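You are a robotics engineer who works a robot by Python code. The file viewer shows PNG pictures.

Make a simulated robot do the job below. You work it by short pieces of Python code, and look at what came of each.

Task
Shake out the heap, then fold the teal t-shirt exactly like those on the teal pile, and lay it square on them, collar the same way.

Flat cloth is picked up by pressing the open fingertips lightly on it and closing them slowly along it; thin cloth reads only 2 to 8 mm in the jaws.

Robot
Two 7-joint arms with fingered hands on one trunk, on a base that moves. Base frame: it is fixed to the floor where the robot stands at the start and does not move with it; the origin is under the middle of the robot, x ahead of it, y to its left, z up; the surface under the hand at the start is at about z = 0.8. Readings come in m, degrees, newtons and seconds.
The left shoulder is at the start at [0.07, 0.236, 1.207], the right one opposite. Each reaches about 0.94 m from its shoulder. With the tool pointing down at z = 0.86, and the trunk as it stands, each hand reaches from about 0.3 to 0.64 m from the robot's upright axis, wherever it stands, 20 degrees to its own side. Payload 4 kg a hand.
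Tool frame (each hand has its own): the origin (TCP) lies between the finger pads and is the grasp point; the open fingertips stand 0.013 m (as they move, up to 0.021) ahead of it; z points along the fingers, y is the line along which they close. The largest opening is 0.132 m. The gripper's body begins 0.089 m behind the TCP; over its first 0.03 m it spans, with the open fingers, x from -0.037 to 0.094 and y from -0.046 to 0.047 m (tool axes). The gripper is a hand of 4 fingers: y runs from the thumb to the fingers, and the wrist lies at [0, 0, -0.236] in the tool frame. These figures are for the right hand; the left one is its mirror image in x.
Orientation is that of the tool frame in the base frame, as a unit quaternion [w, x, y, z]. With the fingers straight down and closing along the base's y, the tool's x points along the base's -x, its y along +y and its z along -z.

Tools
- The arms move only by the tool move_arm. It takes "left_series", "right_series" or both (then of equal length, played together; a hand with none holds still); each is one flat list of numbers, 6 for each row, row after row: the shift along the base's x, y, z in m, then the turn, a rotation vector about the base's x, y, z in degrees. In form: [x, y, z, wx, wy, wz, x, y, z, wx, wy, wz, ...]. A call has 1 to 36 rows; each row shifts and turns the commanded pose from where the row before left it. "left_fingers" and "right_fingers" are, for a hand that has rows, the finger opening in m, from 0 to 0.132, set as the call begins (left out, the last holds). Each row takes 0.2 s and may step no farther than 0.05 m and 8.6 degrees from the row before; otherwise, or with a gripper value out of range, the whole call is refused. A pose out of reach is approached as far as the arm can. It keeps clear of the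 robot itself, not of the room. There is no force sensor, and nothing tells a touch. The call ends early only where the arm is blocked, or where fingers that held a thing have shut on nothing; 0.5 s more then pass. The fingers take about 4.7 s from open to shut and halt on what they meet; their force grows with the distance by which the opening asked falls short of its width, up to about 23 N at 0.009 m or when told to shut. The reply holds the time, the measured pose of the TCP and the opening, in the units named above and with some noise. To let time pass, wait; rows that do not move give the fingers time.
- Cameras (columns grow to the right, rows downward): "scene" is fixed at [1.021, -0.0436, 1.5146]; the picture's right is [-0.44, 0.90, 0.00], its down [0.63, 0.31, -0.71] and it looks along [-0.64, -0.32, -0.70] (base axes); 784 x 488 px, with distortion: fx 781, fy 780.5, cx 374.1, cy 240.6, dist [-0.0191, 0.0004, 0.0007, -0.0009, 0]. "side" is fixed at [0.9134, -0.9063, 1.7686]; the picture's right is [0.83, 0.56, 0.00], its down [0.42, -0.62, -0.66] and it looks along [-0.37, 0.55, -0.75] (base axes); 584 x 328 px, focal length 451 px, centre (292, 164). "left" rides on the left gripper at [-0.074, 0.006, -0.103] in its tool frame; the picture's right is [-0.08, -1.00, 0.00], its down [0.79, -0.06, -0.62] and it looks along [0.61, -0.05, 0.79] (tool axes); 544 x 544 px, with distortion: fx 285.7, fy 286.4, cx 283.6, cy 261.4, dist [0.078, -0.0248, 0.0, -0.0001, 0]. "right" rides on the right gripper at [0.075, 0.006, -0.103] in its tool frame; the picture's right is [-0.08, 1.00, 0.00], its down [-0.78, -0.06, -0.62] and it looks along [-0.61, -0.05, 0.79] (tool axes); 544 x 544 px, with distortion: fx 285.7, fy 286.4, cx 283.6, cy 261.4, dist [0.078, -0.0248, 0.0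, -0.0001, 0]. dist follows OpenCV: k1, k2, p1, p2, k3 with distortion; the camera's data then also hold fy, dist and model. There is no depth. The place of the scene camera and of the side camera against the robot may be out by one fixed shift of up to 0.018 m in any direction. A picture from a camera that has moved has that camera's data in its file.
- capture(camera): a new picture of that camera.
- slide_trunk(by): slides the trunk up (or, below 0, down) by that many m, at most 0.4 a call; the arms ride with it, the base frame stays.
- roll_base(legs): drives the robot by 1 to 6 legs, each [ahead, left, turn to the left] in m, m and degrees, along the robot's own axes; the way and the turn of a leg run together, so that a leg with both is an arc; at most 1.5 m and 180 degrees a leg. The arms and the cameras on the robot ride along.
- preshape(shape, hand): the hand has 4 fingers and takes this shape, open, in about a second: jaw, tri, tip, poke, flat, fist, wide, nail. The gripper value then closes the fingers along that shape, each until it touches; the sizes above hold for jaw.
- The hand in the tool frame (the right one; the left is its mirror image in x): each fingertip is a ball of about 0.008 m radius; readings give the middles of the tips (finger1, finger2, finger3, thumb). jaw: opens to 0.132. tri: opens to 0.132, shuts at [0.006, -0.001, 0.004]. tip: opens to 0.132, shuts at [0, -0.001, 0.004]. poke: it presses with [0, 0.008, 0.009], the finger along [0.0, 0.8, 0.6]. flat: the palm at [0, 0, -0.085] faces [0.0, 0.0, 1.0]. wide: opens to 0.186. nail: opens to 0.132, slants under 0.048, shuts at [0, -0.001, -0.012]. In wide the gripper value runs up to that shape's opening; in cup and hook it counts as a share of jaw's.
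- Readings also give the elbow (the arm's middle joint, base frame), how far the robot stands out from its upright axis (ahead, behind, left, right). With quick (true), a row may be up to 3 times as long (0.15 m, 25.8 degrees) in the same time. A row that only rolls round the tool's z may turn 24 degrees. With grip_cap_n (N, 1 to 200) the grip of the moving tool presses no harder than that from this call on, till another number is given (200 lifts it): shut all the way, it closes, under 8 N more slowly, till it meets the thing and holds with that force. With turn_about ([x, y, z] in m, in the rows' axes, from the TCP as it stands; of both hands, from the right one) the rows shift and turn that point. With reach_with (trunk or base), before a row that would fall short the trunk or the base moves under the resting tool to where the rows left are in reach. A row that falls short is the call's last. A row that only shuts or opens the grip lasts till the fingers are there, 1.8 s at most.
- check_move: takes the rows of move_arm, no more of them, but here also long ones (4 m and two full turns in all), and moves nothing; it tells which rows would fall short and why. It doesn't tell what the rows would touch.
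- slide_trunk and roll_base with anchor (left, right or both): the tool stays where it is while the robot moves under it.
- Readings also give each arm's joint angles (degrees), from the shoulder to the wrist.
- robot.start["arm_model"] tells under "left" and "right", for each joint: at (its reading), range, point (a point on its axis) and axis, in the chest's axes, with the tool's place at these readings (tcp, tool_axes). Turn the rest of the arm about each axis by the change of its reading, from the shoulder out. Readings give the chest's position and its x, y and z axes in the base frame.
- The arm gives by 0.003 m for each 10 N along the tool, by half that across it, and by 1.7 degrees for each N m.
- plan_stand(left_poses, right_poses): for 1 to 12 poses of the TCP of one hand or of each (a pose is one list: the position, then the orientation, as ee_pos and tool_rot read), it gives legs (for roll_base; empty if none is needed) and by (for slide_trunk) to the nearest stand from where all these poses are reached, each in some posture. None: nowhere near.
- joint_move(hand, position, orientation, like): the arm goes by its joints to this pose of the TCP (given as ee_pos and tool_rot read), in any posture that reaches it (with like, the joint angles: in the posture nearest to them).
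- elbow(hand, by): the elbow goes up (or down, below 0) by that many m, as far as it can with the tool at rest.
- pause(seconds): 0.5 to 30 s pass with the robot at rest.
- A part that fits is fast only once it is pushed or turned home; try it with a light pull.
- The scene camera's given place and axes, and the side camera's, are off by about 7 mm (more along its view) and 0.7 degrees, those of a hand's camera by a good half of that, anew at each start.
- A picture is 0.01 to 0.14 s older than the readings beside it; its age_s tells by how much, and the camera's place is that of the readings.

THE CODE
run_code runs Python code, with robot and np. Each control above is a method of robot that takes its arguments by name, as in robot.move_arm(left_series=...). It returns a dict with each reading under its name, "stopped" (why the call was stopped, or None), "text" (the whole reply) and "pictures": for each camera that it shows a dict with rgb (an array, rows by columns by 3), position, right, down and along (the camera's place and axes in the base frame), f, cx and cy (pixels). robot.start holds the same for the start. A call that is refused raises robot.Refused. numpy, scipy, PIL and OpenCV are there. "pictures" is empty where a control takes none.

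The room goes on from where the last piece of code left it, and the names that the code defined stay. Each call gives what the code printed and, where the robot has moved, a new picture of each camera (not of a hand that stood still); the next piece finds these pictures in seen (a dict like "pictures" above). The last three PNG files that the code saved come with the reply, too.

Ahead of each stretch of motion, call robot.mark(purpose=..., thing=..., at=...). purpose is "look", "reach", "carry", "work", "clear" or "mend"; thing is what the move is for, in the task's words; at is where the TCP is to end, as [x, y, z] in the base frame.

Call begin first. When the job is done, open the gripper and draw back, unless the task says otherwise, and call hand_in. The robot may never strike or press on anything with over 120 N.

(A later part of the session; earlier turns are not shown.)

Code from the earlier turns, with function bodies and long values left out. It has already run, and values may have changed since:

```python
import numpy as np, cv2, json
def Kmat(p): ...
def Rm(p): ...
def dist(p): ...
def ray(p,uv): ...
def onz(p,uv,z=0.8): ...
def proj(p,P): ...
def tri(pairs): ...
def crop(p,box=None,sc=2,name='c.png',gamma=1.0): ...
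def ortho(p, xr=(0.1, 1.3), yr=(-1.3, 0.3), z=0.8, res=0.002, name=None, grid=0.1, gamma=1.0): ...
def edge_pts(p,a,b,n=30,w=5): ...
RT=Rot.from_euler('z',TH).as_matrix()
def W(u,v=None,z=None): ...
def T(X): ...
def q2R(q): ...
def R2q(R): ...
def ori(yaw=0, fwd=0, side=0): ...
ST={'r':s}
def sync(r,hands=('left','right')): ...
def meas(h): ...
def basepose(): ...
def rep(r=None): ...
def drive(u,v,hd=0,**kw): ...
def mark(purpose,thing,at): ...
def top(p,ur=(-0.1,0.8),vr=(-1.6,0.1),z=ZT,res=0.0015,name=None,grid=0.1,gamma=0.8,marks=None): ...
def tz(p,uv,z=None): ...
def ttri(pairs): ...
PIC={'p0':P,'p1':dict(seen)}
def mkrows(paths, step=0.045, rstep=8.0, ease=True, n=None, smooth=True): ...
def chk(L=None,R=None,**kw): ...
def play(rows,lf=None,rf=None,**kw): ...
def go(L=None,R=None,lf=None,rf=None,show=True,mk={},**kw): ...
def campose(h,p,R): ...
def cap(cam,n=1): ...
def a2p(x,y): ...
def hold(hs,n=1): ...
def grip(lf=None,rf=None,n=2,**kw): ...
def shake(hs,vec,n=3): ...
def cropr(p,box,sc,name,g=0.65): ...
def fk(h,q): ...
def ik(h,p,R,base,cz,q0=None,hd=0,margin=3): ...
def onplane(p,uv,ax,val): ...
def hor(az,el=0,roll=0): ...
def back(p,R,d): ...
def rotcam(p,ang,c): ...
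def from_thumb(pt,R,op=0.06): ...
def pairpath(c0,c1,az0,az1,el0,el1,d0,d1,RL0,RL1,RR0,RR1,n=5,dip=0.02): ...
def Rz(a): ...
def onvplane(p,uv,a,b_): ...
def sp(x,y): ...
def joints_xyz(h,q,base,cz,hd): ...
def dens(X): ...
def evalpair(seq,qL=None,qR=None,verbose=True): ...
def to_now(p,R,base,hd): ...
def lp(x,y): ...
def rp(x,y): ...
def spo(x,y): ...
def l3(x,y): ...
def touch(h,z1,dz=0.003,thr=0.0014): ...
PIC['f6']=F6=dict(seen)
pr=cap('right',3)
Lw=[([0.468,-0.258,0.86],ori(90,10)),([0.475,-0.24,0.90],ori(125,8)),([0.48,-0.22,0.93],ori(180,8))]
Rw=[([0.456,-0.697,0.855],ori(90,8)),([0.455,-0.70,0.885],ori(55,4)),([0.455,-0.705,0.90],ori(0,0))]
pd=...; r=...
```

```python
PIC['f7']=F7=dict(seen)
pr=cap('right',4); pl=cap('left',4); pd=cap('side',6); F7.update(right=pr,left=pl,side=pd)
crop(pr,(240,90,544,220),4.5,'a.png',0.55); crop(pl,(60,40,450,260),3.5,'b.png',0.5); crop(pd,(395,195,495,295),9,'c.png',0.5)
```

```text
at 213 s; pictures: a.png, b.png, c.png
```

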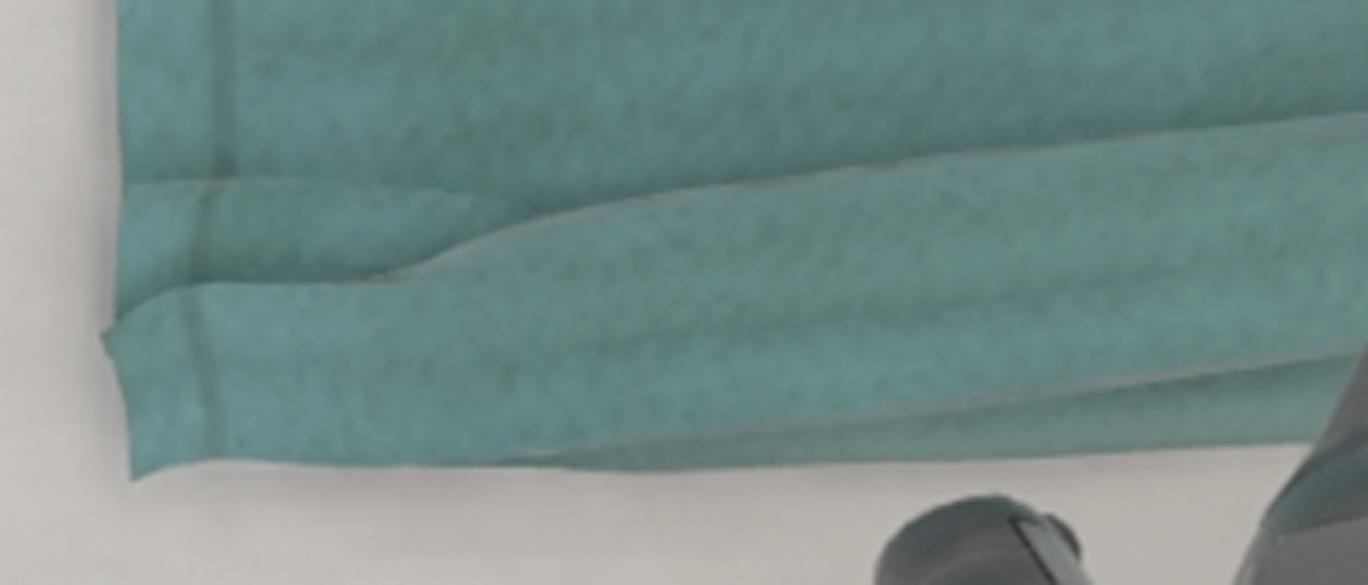

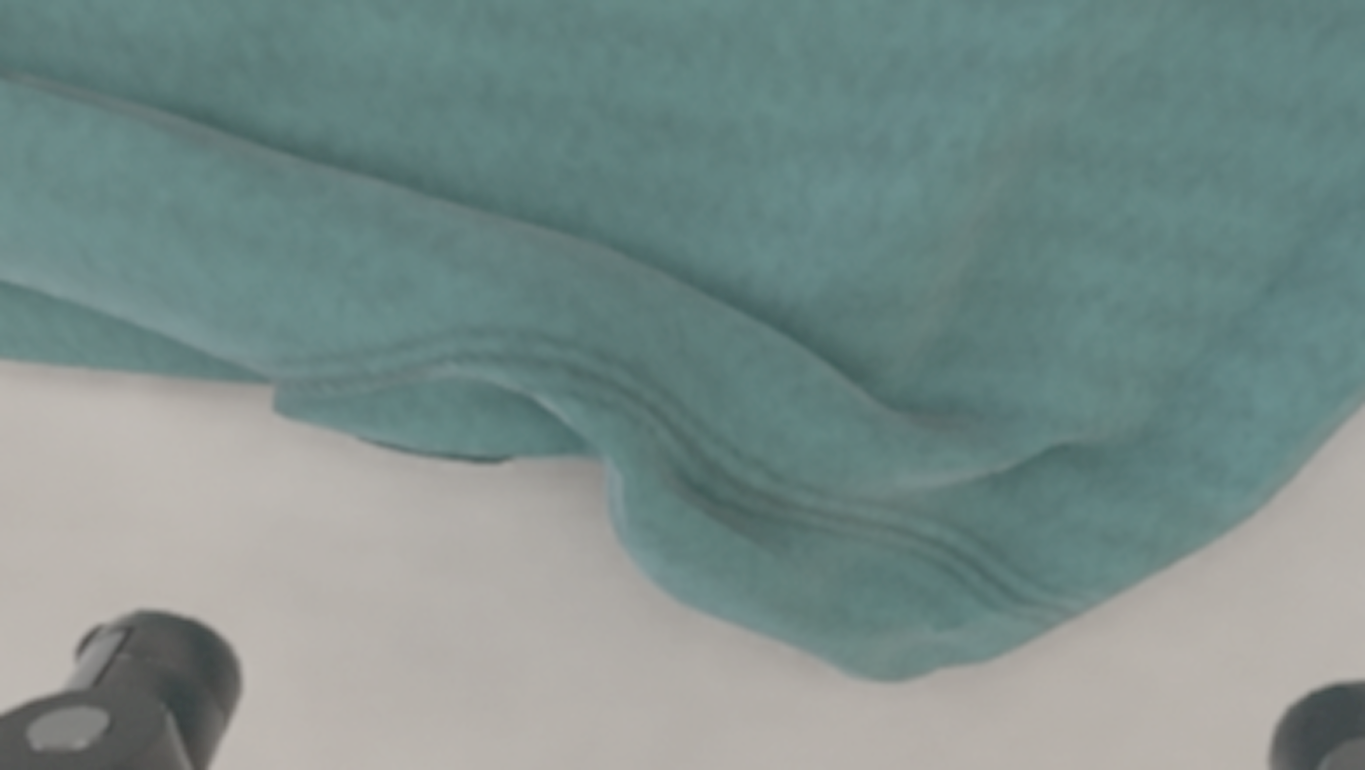

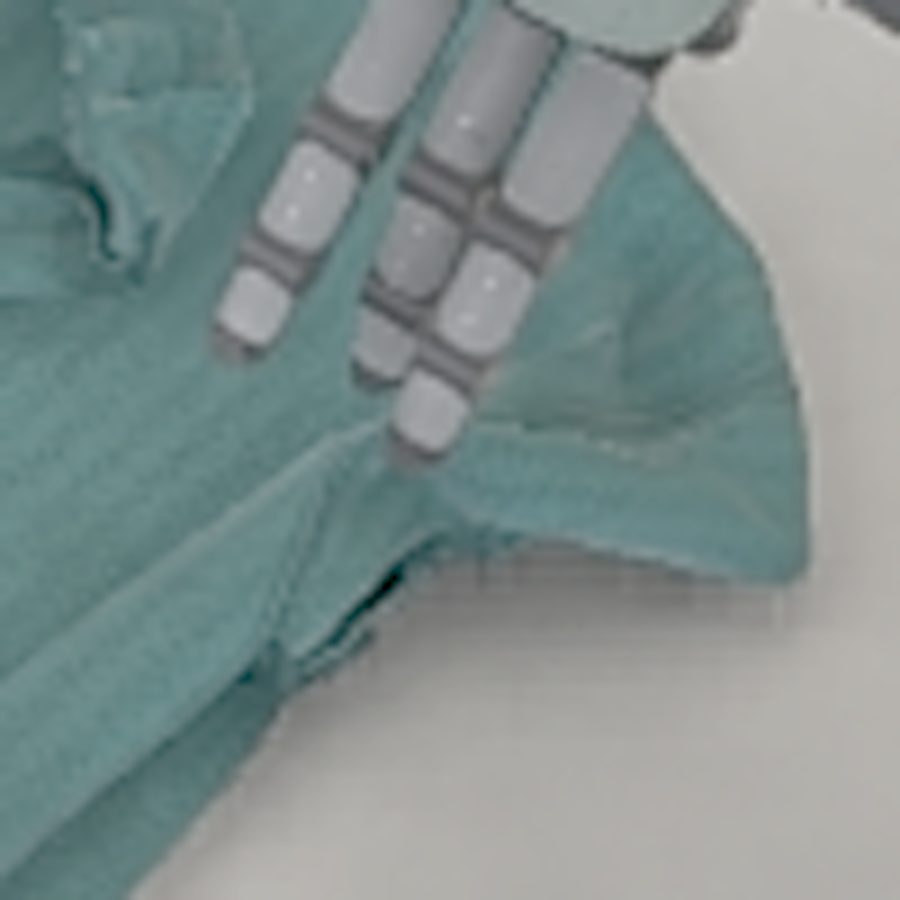

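```python
print('hem corner',ttri([(pr,(269.0,196.3)),(F6['right'],(255.3,190.3))]))
print('hem ridge',ttri([(pr,(240+102/4.5,90+337/4.5)),(F6['right'],(220+612/7,150+318/7))]))
pdc=dict(pd); pdc['position']=pd['position']+RT@np.array([0.007,-0.010,0])
print('sleeve corner',ttri([(pl,(312.9,234.9)),(pdc,(483.3,259.7))]))
print('A seam',ttri([(pl,(60+1085/3.5,40+605/3.5)),(pdc,(395+790/9,195+395/9))]))
print('armpit',ttri([(pl,(60+272/3.5,40+378/3.5)),(pdc,(395+275/9,195+650/9))]))
print(tz(pl,[(60+610/3.5,40+500/3.5),(60+680/3.5,40+600/3.5),(60+800/3.5,40+645/3.5),(60+990/3.5,40+660/3.5)],0.83))
```

```text
hem corner (array([ 0.4699, -0.7179,  0.8097]), array([0.0006, 0.0006]))
hem ridge (array([ 0.4453, -0.7189,  0.8163]), array([0.0002, 0.0002]))
sleeve corner (array([ 0.5734, -0.188 ,  0.8049]), array([0.0034, 0.0034]))
A seam (array([ 0.5418, -0.141 ,  0.8087]), array([0.0022, 0.0022]))
armpit (array([ 0.491 , -0.3208,  0.8262]), array([0.0004, 0.0004]))
[[ 0.5097 -0.2558  0.83  ]
 [ 0.5343 -0.241   0.83  ]
 [ 0.5451 -0.2121  0.83  ]
 [ 0.5461 -0.1656  0.83  ]]
at 213 s; pictures: none, as the robot has not moved
```

```python
Lw=[([0.53,-0.2,0.89],ori(180,8)),([0.553,-0.19,0.845],ori(180,8)),([0.555,-0.19,0.818],ori(180,8))]
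Rw=[([0.463,-0.706,0.87],ori(0,0)),([0.468,-0.707,0.84],ori(0,0)),([0.468,-0.707,0.82],ori(0,0))]
r=chk(Lw,Rw,step=0.02)
if 'every row is in reach' in r['text']:
    # the fingers need 3.5 s to come in from wide open, so the way down is taken slowly
    r=go(Lw[:1],Rw[:1],lf=0.04,rf=0.03,mk=dict(n=10),show=False)
    r=go(Lw[1:],Rw[1:],mk=dict(n=8)); print(r['left_fingertips'],r['right_fingertips'])
```

```text
9 rows: every row is in reach
left fingertips at the last pose, as now bent (base frame): [[0.935, -0.302, 0.826], [0.965, -0.279, 0.812], [0.981, -0.307, 0.829], [0.995, -0.136, 0.814]]
right fingertips at the last pose, as now bent (base frame): [[0.786, -0.594, 0.829], [0.804, -0.623, 0.814], [0.832, -0.599, 0.832], [0.773, -0.77, 0.816]]
t 217.5 stopped None base (array([-0.1225, -0.4277]), np.float64(-0.34999999999999964)) chest z 1.1692
left [ 0.5555 -0.1901  0.8179] z [ 0.14  0.   -0.99] y [-0. -1. -0.] open 0.0392 q [103.0, 25.9, -124.7, 71.3, -60.1, 14.0, 47.9] elb [ 0.27 -0.07  1.23]
right [ 0.4684 -0.7073  0.8201] z [ 0. -0. -1.] y [-0.  1. -0.] open 0.0296 q [105.0, 36.4, -122.1, 85.1, -67.8, 13.6, 47.7] elb [ 0.23 -0.85  1.23]
[[-0.0232, 0.1014, -0.0104], [0.0001, 0.0276, 0.0057], [0.023, 0.1018, -0.0114], [-0.0003, -0.03, 0.0045]] [[0.023, 0.1024, -0.0119], [-0.0001, 0.0236, 0.0057], [-0.0225, 0.0955, -0.0068], [0.0003, -0.0255, 0.0045]]
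at 217 s; pictures: scene, right, left, side
```

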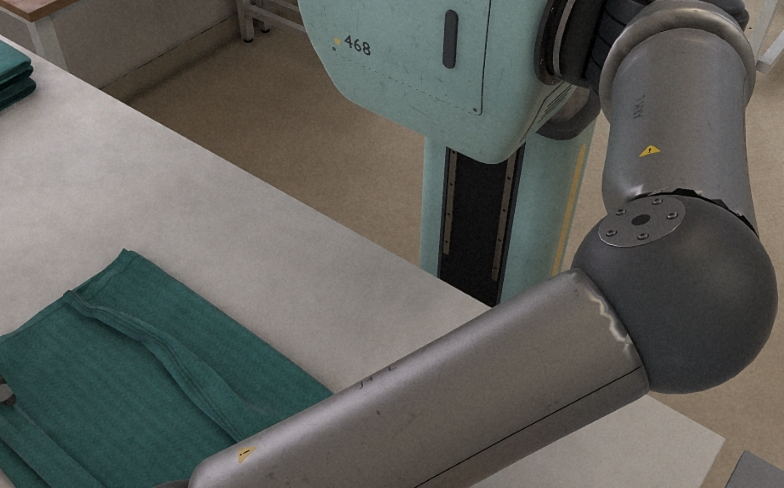

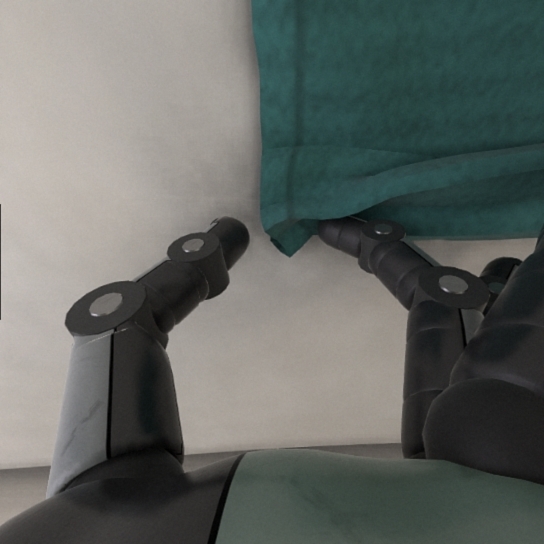

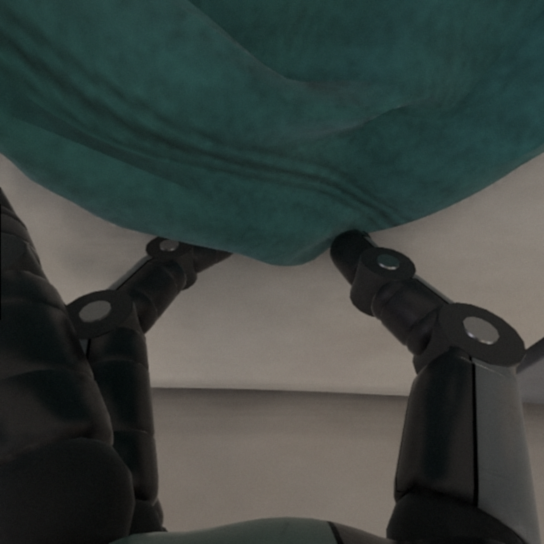

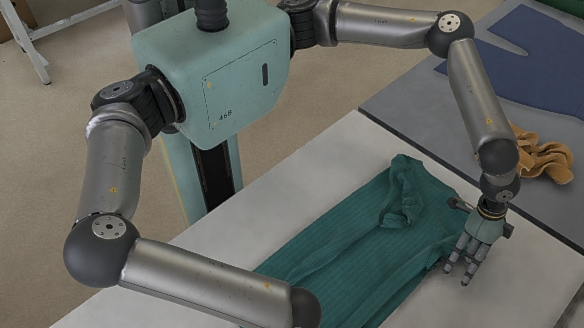

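```python
r=go([([0.543,-0.188,0.82],ori(180,8))],[([0.463,-0.705,0.816],ori(0,0))],mk=dict(n=2),show=False)
r=grip(lf=0.0,rf=0.0,n=1)
```

```text
left open 0.0 [[-0.0231, 0.089, -0.0026], [0.0001, 0.0074, 0.0069], [0.0227, 0.0877, -0.0021], [-0.0001, -0.0104, 0.0042]] dz [-0.0002 -0.0002 -0.0007]
right open 0.0 [[0.0227, 0.0861, 0.0], [0.0007, 0.0089, 0.0053], [-0.0236, 0.0858, 0.001], [-0.0001, -0.0068, 0.0039]] dz [ 0.0007 -0.0004  0.0013]
t 220.9
at 221 s; pictures: scene, right, left, side
```

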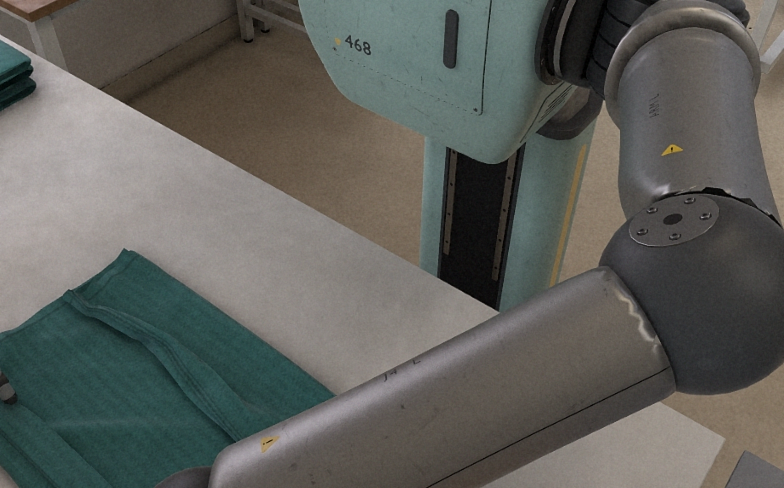

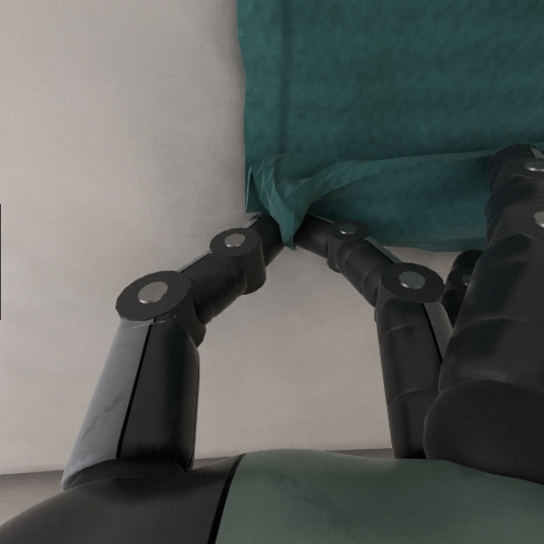

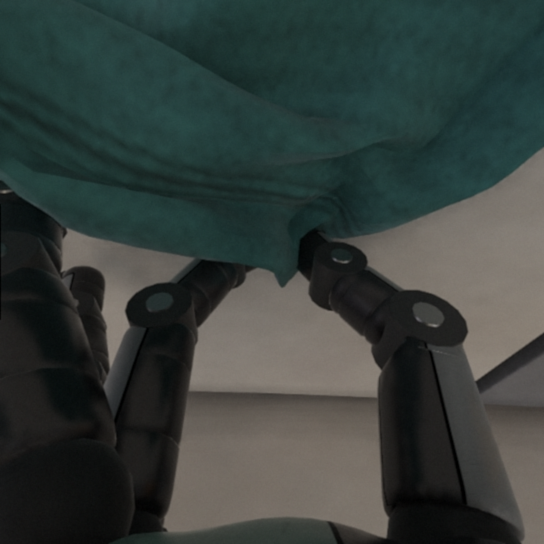

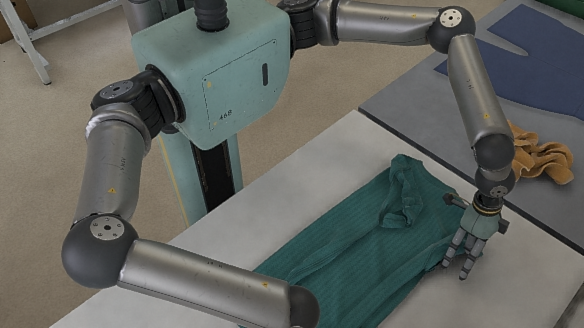

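```python
Lw=[([0.54,-0.182,0.845],ori(180,8)),([0.525,-0.172,0.87],ori(180,8)),([0.505,-0.168,0.882],ori(180,8))]
Rw=[([0.474,-0.706,0.835],ori(0,0)),([0.488,-0.708,0.853],ori(0,0)),([0.487,-0.71,0.868],ori(0,0))]
r=chk(Lw,Rw,step=0.012)
if 'every row is in reach' in r['text']:
    mark('work','the teal t-shirt',[0.42,-0.17,0.83]); r=go(Lw,Rw,mk=dict(step=0.012)); print(r['left_fingertips'],r['right_fingertips'])
    pd=cap('side',3); top(pd,(-0.0,0.66),(-0.85,-0.0),0.806,0.0008,'b.png',0.1,0.65); crop(pd,(370,170,500,328),6,'a.png',0.55)
```

```text
8 rows: every row is in reach
left fingertips at the last pose, as now bent (base frame): [[0.897, -0.248, 0.874], [0.935, -0.182, 0.875], [0.942, -0.257, 0.881], [0.938, -0.165, 0.878]]
right fingertips at the last pose, as now bent (base frame): [[0.8, -0.62, 0.865], [0.808, -0.693, 0.862], [0.847, -0.623, 0.867], [0.805, -0.709, 0.864]]
t 223.7 stopped None base (array([-0.1225, -0.4277]), np.float64(-0.34999999999999964)) chest z 1.169
left [ 0.5055 -0.1679  0.8812] z [ 0.14  0.   -0.99] y [-0. -1. -0.] open 0.0 q [111.7, 36.1, -121.6, 87.7, -66.9, 11.7, 51.1] elb [ 0.23 -0.01  1.26]
right [ 0.4876 -0.7099  0.8679] z [ 0. -0. -1.] y [-0.  1. -0.] open 0.0 q [108.7, 34.5, -120.9, 80.5, -72.5, 18.2, 44.4] elb [ 0.24 -0.84  1.25]
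[[-0.0228, 0.079, 0.0037], [0.0001, 0.0074, 0.0069], [0.0232, 0.0783, 0.0041], [-0.0001, -0.0104, 0.0042]] [[0.0237, 0.0781, 0.0029], [0.0007, 0.0089, 0.0053], [-0.0236, 0.0858, 0.001], [-0.0001, -0.0068, 0.0039]]
at 224 s; pictures: scene, right, left, side, b.png, a.png
```

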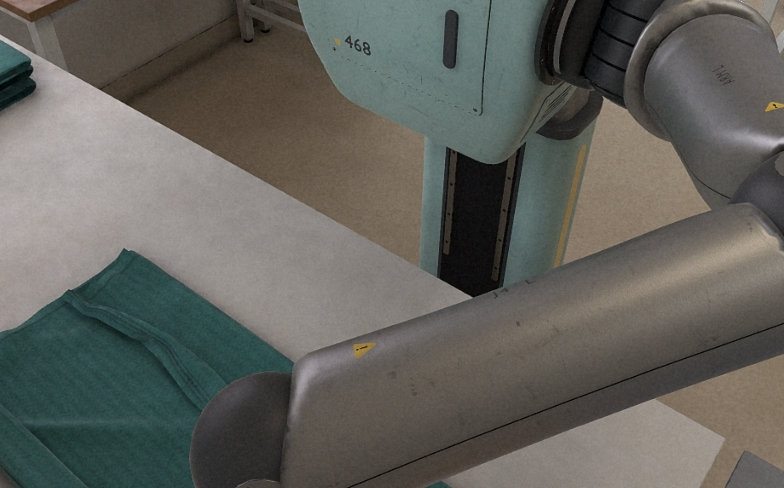

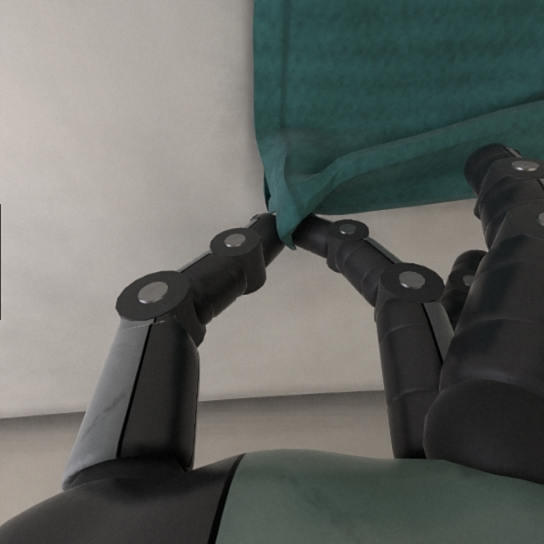

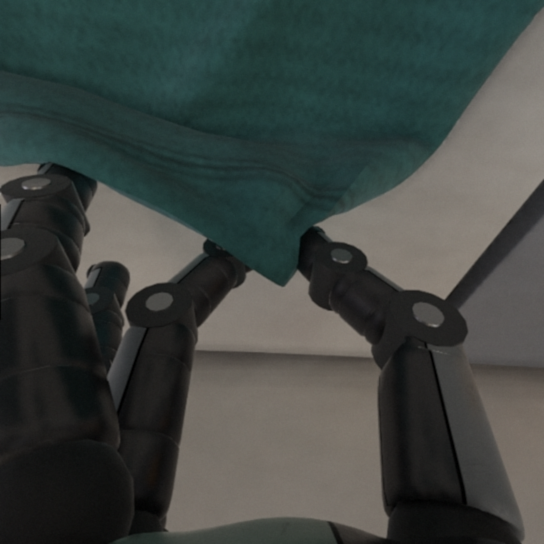

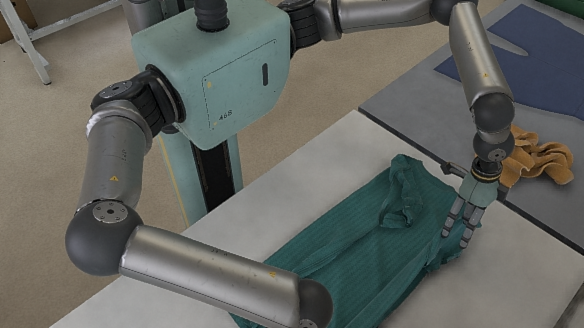

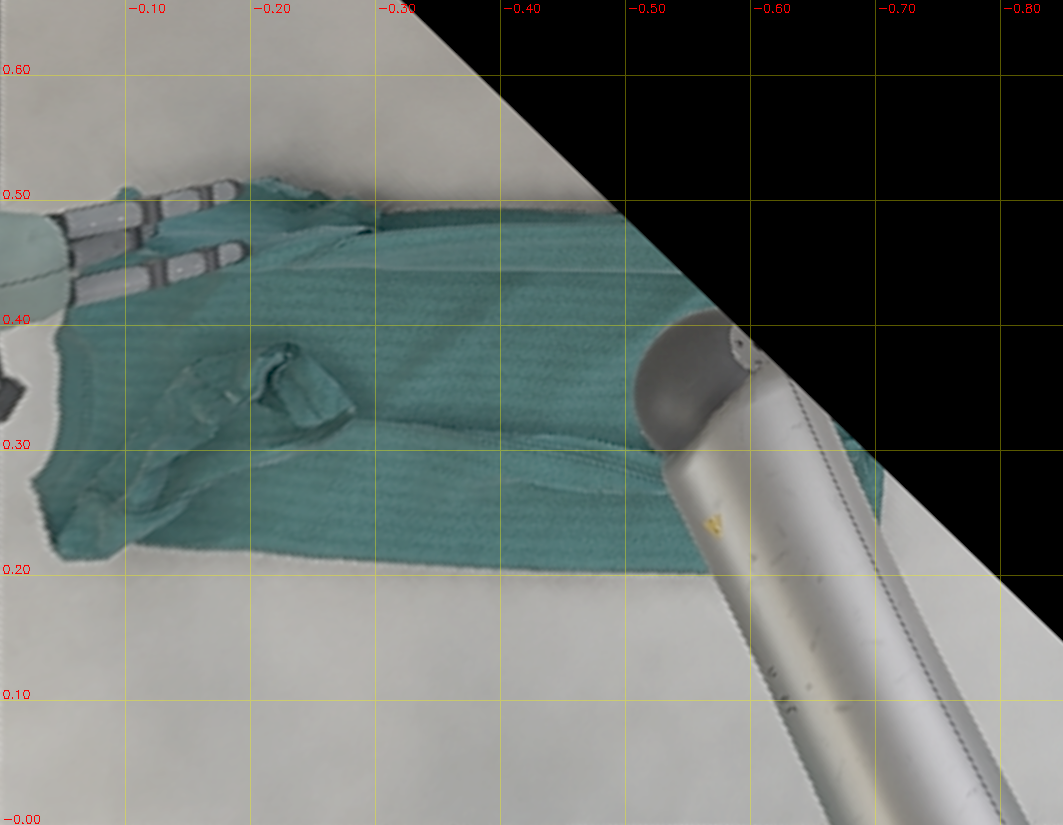

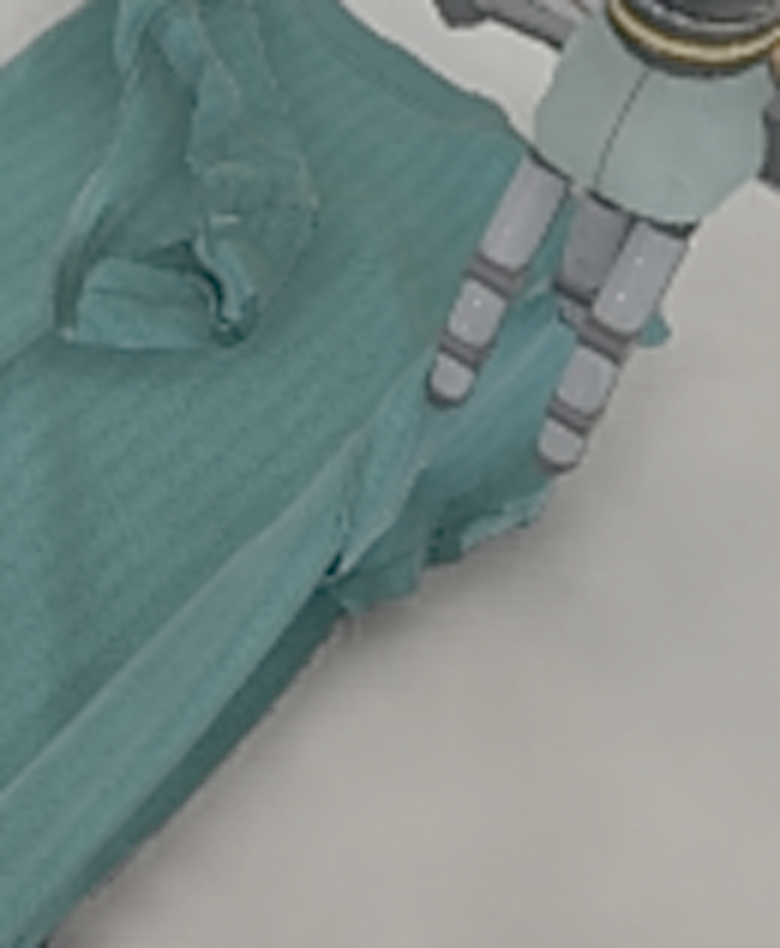

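```python
Lw=[([0.495,-0.16,0.90],ori(180,8)),([0.465,-0.158,0.895],ori(180,10)),([0.44,-0.158,0.87],ori(180,12))]
Rw=[([0.48,-0.714,0.882],ori(0,0)),([0.452,-0.716,0.876],ori(0,5)),([0.43,-0.716,0.853],ori(0,10))]
r=chk(Lw,Rw,step=0.012)
if 'every row is in reach' in r['text']:
    r=go(Lw,Rw,mk=dict(step=0.012)); print(r['left_fingertips'],r['right_fingertips'])
    pd=cap('side',3); top(pd,(-0.0,0.66),(-0.85,-0.0),0.806,0.0008,'b.png',0.1,0.65); crop(pd,(340,170,500,328),6,'a.png',0.55)
```

```text
9 rows: every row is in reach
left fingertips at the last pose, as now bent (base frame): [[0.836, -0.224, 0.861], [0.873, -0.159, 0.863], [0.88, -0.233, 0.87], [0.876, -0.142, 0.866]]
right fingertips at the last pose, as now bent (base frame): [[0.744, -0.616, 0.846], [0.752, -0.688, 0.847], [0.789, -0.617, 0.857], [0.749, -0.703, 0.849]]
t 226.1 stopped None base (array([-0.1225, -0.4277]), np.float64(-0.34999999999999964)) chest z 1.169
left [ 0.4401 -0.1582  0.869 ] z [ 0.2  -0.   -0.98] y [ 0. -1.  0.] open 0.0 q [114.3, 46.9, -122.5, 107.6, -65.2, 1.2, 58.8] elb [0.19 0.04 1.26]
right [ 0.4309 -0.7162  0.8532] z [ 0.17 -0.   -0.99] y [-0.  1. -0.] open 0.0 q [111.2, 48.9, -120.8, 106.3, -66.5, 1.0, 55.2] elb [ 0.18 -0.91  1.24]
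[[-0.0228, 0.079, 0.0037], [0.0001, 0.0074, 0.0069], [0.0232, 0.0783, 0.0041], [-0.0001, -0.0104, 0.0042]] [[0.0237, 0.0781, 0.0029], [0.0007, 0.0089, 0.0053], [-0.0232, 0.0875, -0.0003], [-0.0001, -0.0068, 0.0039]]
at 227 s; pictures: scene, right, left, side, b.png, a.png
```

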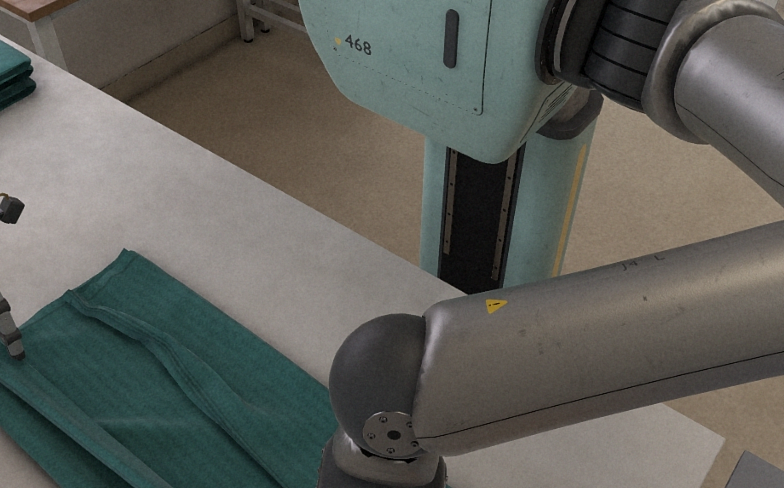

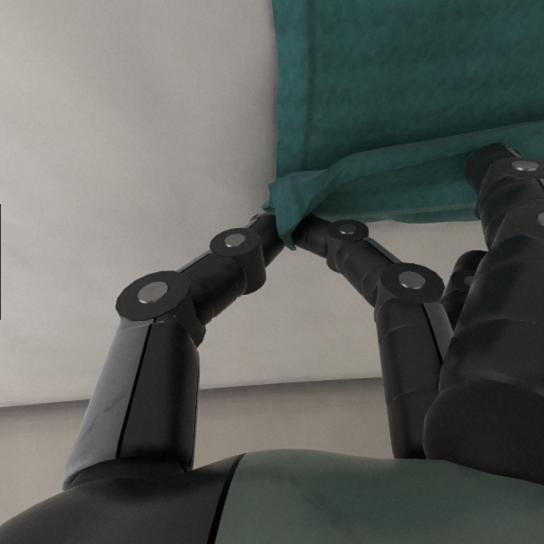

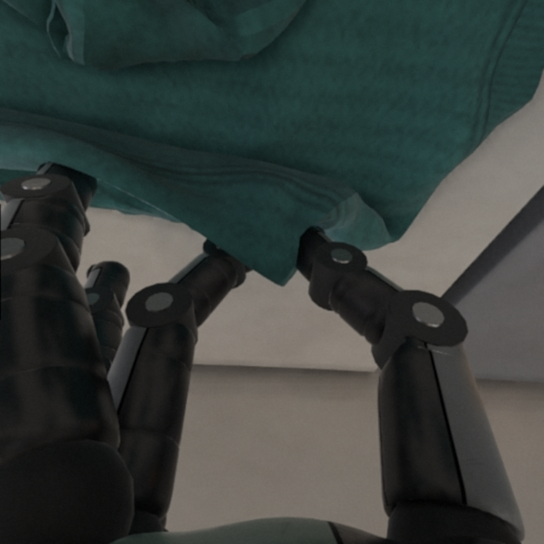

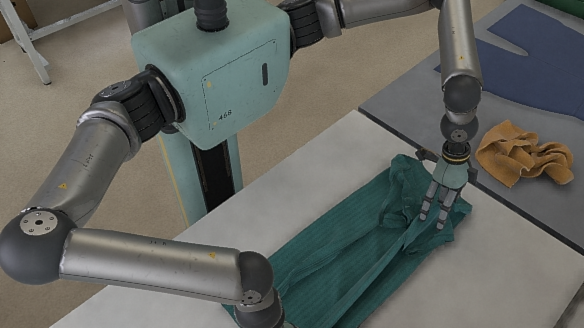

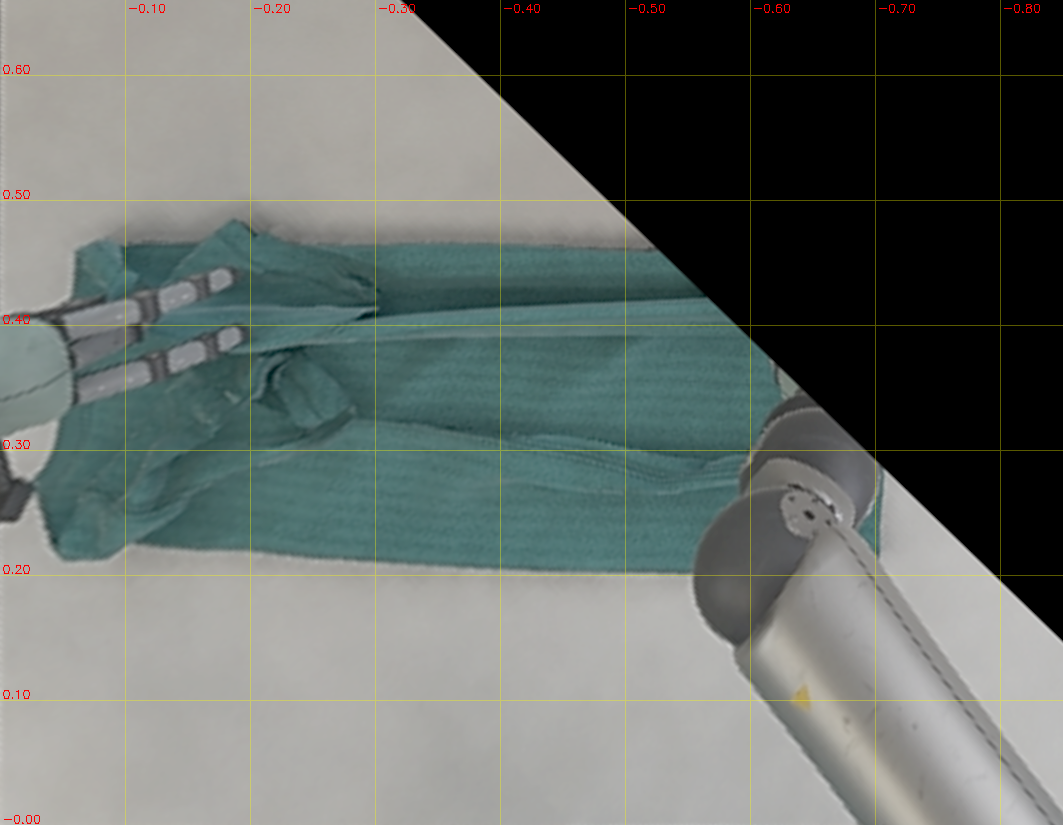

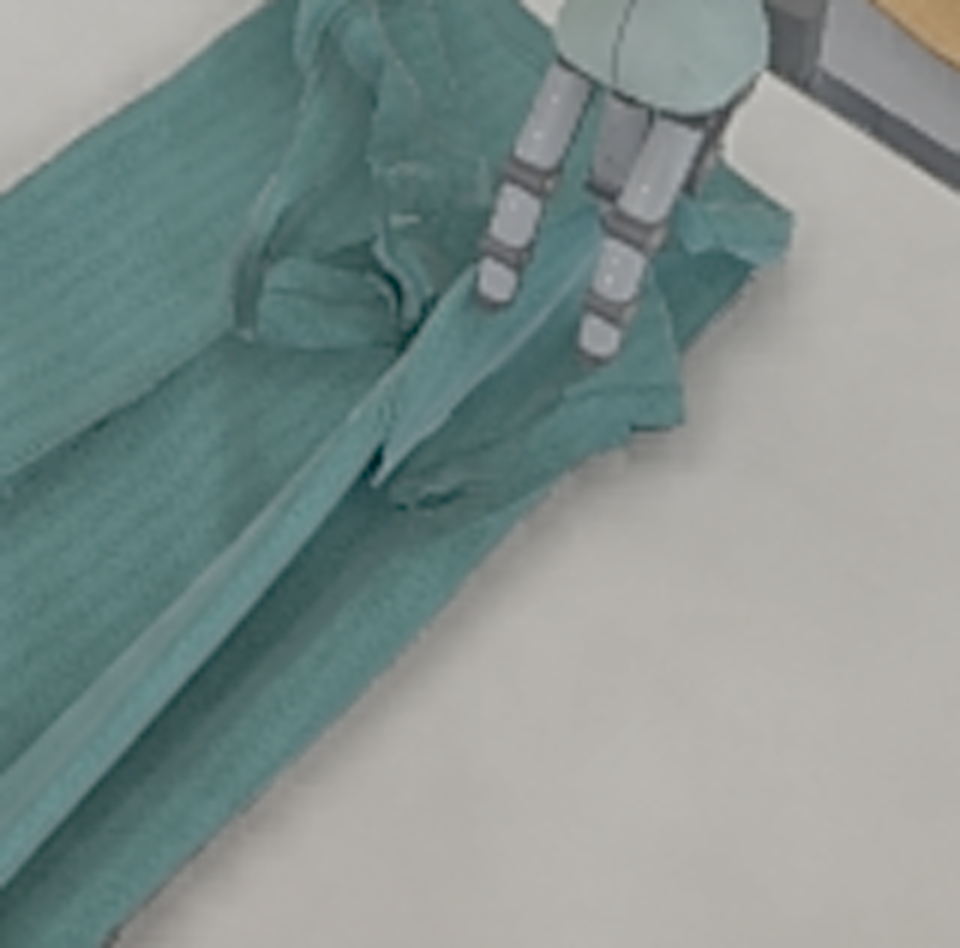

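```python
Lw=[([0.475,-0.159,0.868],ori(180,10)),([0.508,-0.16,0.852],ori(180,8)),([0.485,-0.16,0.845],ori(180,10)),([0.46,-0.16,0.832],ori(180,14))]
Rw=[([0.465,-0.716,0.858],ori(0,5)),([0.497,-0.715,0.845],ori(0,2)),([0.472,-0.715,0.839],ori(0,6)),([0.446,-0.715,0.826],ori(0,12))]
r=chk(Lw,Rw,step=0.012)
if 'every row is in reach' in r['text']:
    r=go(Lw,Rw,mk=dict(step=0.012))
    pd=cap('side',3); top(pd,(-0.0,0.66),(-0.85,-0.0),0.806,0.0008,'b.png',0.1,0.65); crop(pd,(340,170,500,328),6,'a.png',0.55)
```

```text
14 rows: every row is in reach
left fingertips at the last pose, as now bent (base frame): [[0.855, -0.23, 0.822], [0.893, -0.165, 0.825], [0.899, -0.239, 0.833], [0.896, -0.148, 0.828]]
right fingertips at the last pose, as now bent (base frame): [[0.76, -0.618, 0.818], [0.768, -0.69, 0.82], [0.805, -0.618, 0.831], [0.765, -0.706, 0.822]]
t 229.8 stopped None base (array([-0.1225, -0.4277]), np.float64(-0.34999999999999964)) chest z 1.1695
left [ 0.4602 -0.1599  0.8319] z [ 0.24  0.   -0.97] y [-0. -1. -0.] open 0.0 q [109.6, 44.7, -124.2, 103.6, -59.8, -2.7, 57.0] elb [0.2  0.03 1.24]
right [ 0.4467 -0.7151  0.8261] z [ 0.21  0.01 -0.98] y [-0.    1.    0.01] open 0.0 q [107.4, 48.0, -121.3, 103.7, -62.2, -2.5, 53.8] elb [ 0.19 -0.9   1.23]
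at 230 s; pictures: scene, right, left, side, b.png, a.png
```

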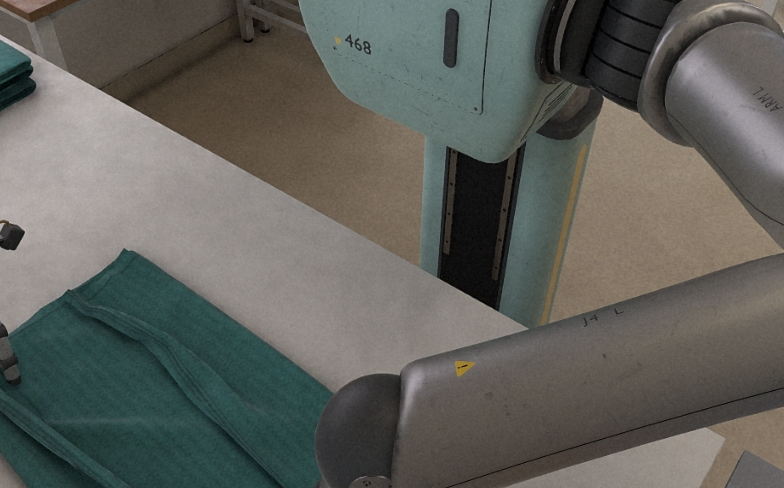

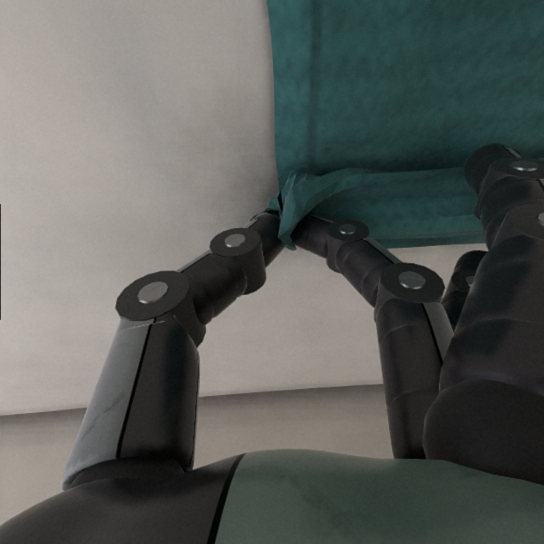

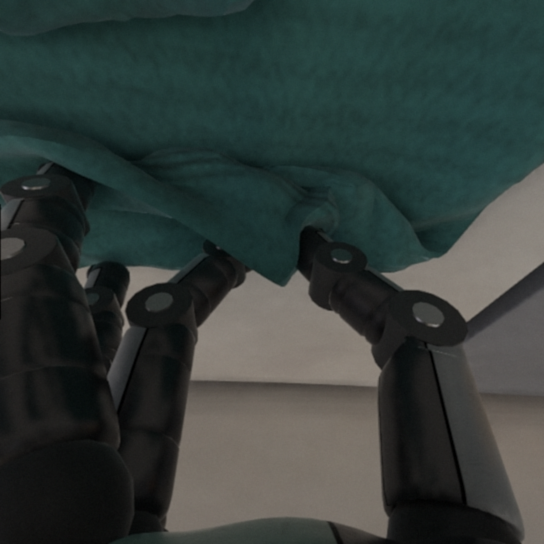

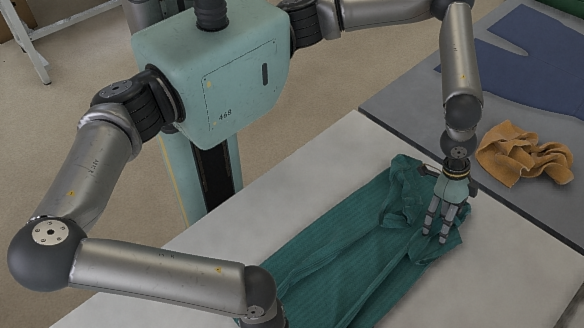

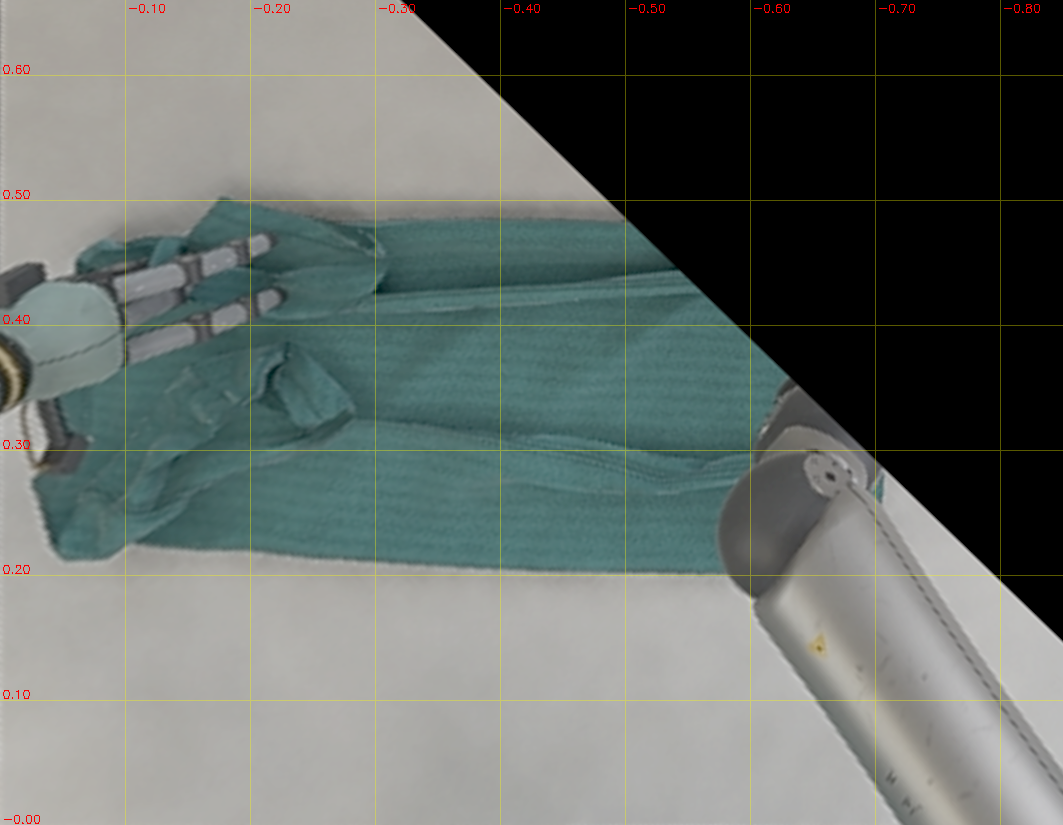

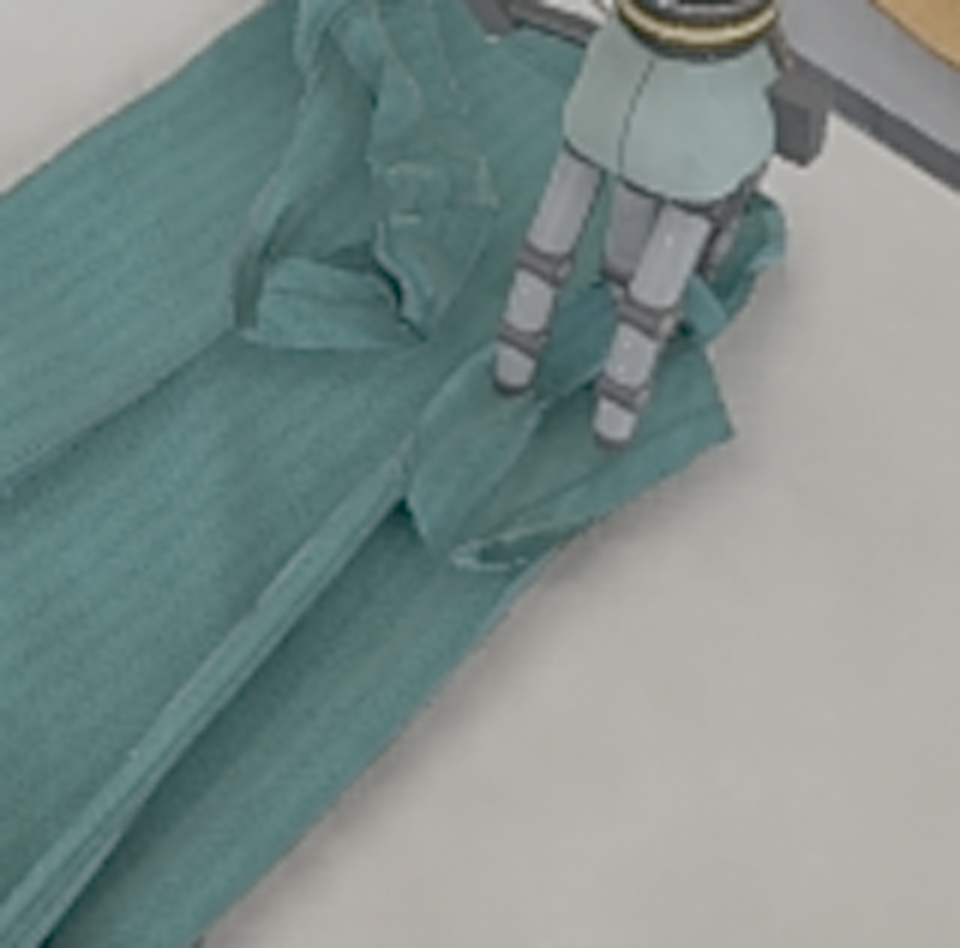

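```python
mark('reach','the teal t-shirt',[0.49,-0.21,0.825])
r=go([([0.459,-0.16,0.83],ori(180,14))],lf=0.03,mk=dict(n=6),show=False)
r=go([([0.455,-0.162,0.86],ori(180,12)),([0.475,-0.195,0.88],ori(180,6))],mk=dict(step=0.02))
pd=cap('side',3); pl=cap('left',3); PIC['f8']=dict(side=pd,left=pl)
crop(pl,(100,40,450,300),3.5,'a.png',0.5); crop(pd,(370,170,490,290),8,'b.png',0.55)
```

```text
t 234.0 stopped None base (array([-0.1225, -0.4277]), np.float64(-0.34999999999999964)) chest z 1.169
left [ 0.4752 -0.1956  0.8795] z [ 0.1   0.   -0.99] y [-0.01 -1.   -0.  ] open 0.0311 q [112.7, 35.2, -121.6, 93.6, -67.5, 12.1, 57.0] elb [ 0.23 -0.02  1.27]
right [ 0.4464 -0.7161  0.8263] z [ 0.21 -0.   -0.98] y [-0.  1. -0.] open 0.0 q [107.6, 48.0, -121.4, 104.1, -62.4, -3.0, 54.0] elb [ 0.19 -0.9   1.23]
at 234 s; pictures: scene, left, side, a.png, b.png
```

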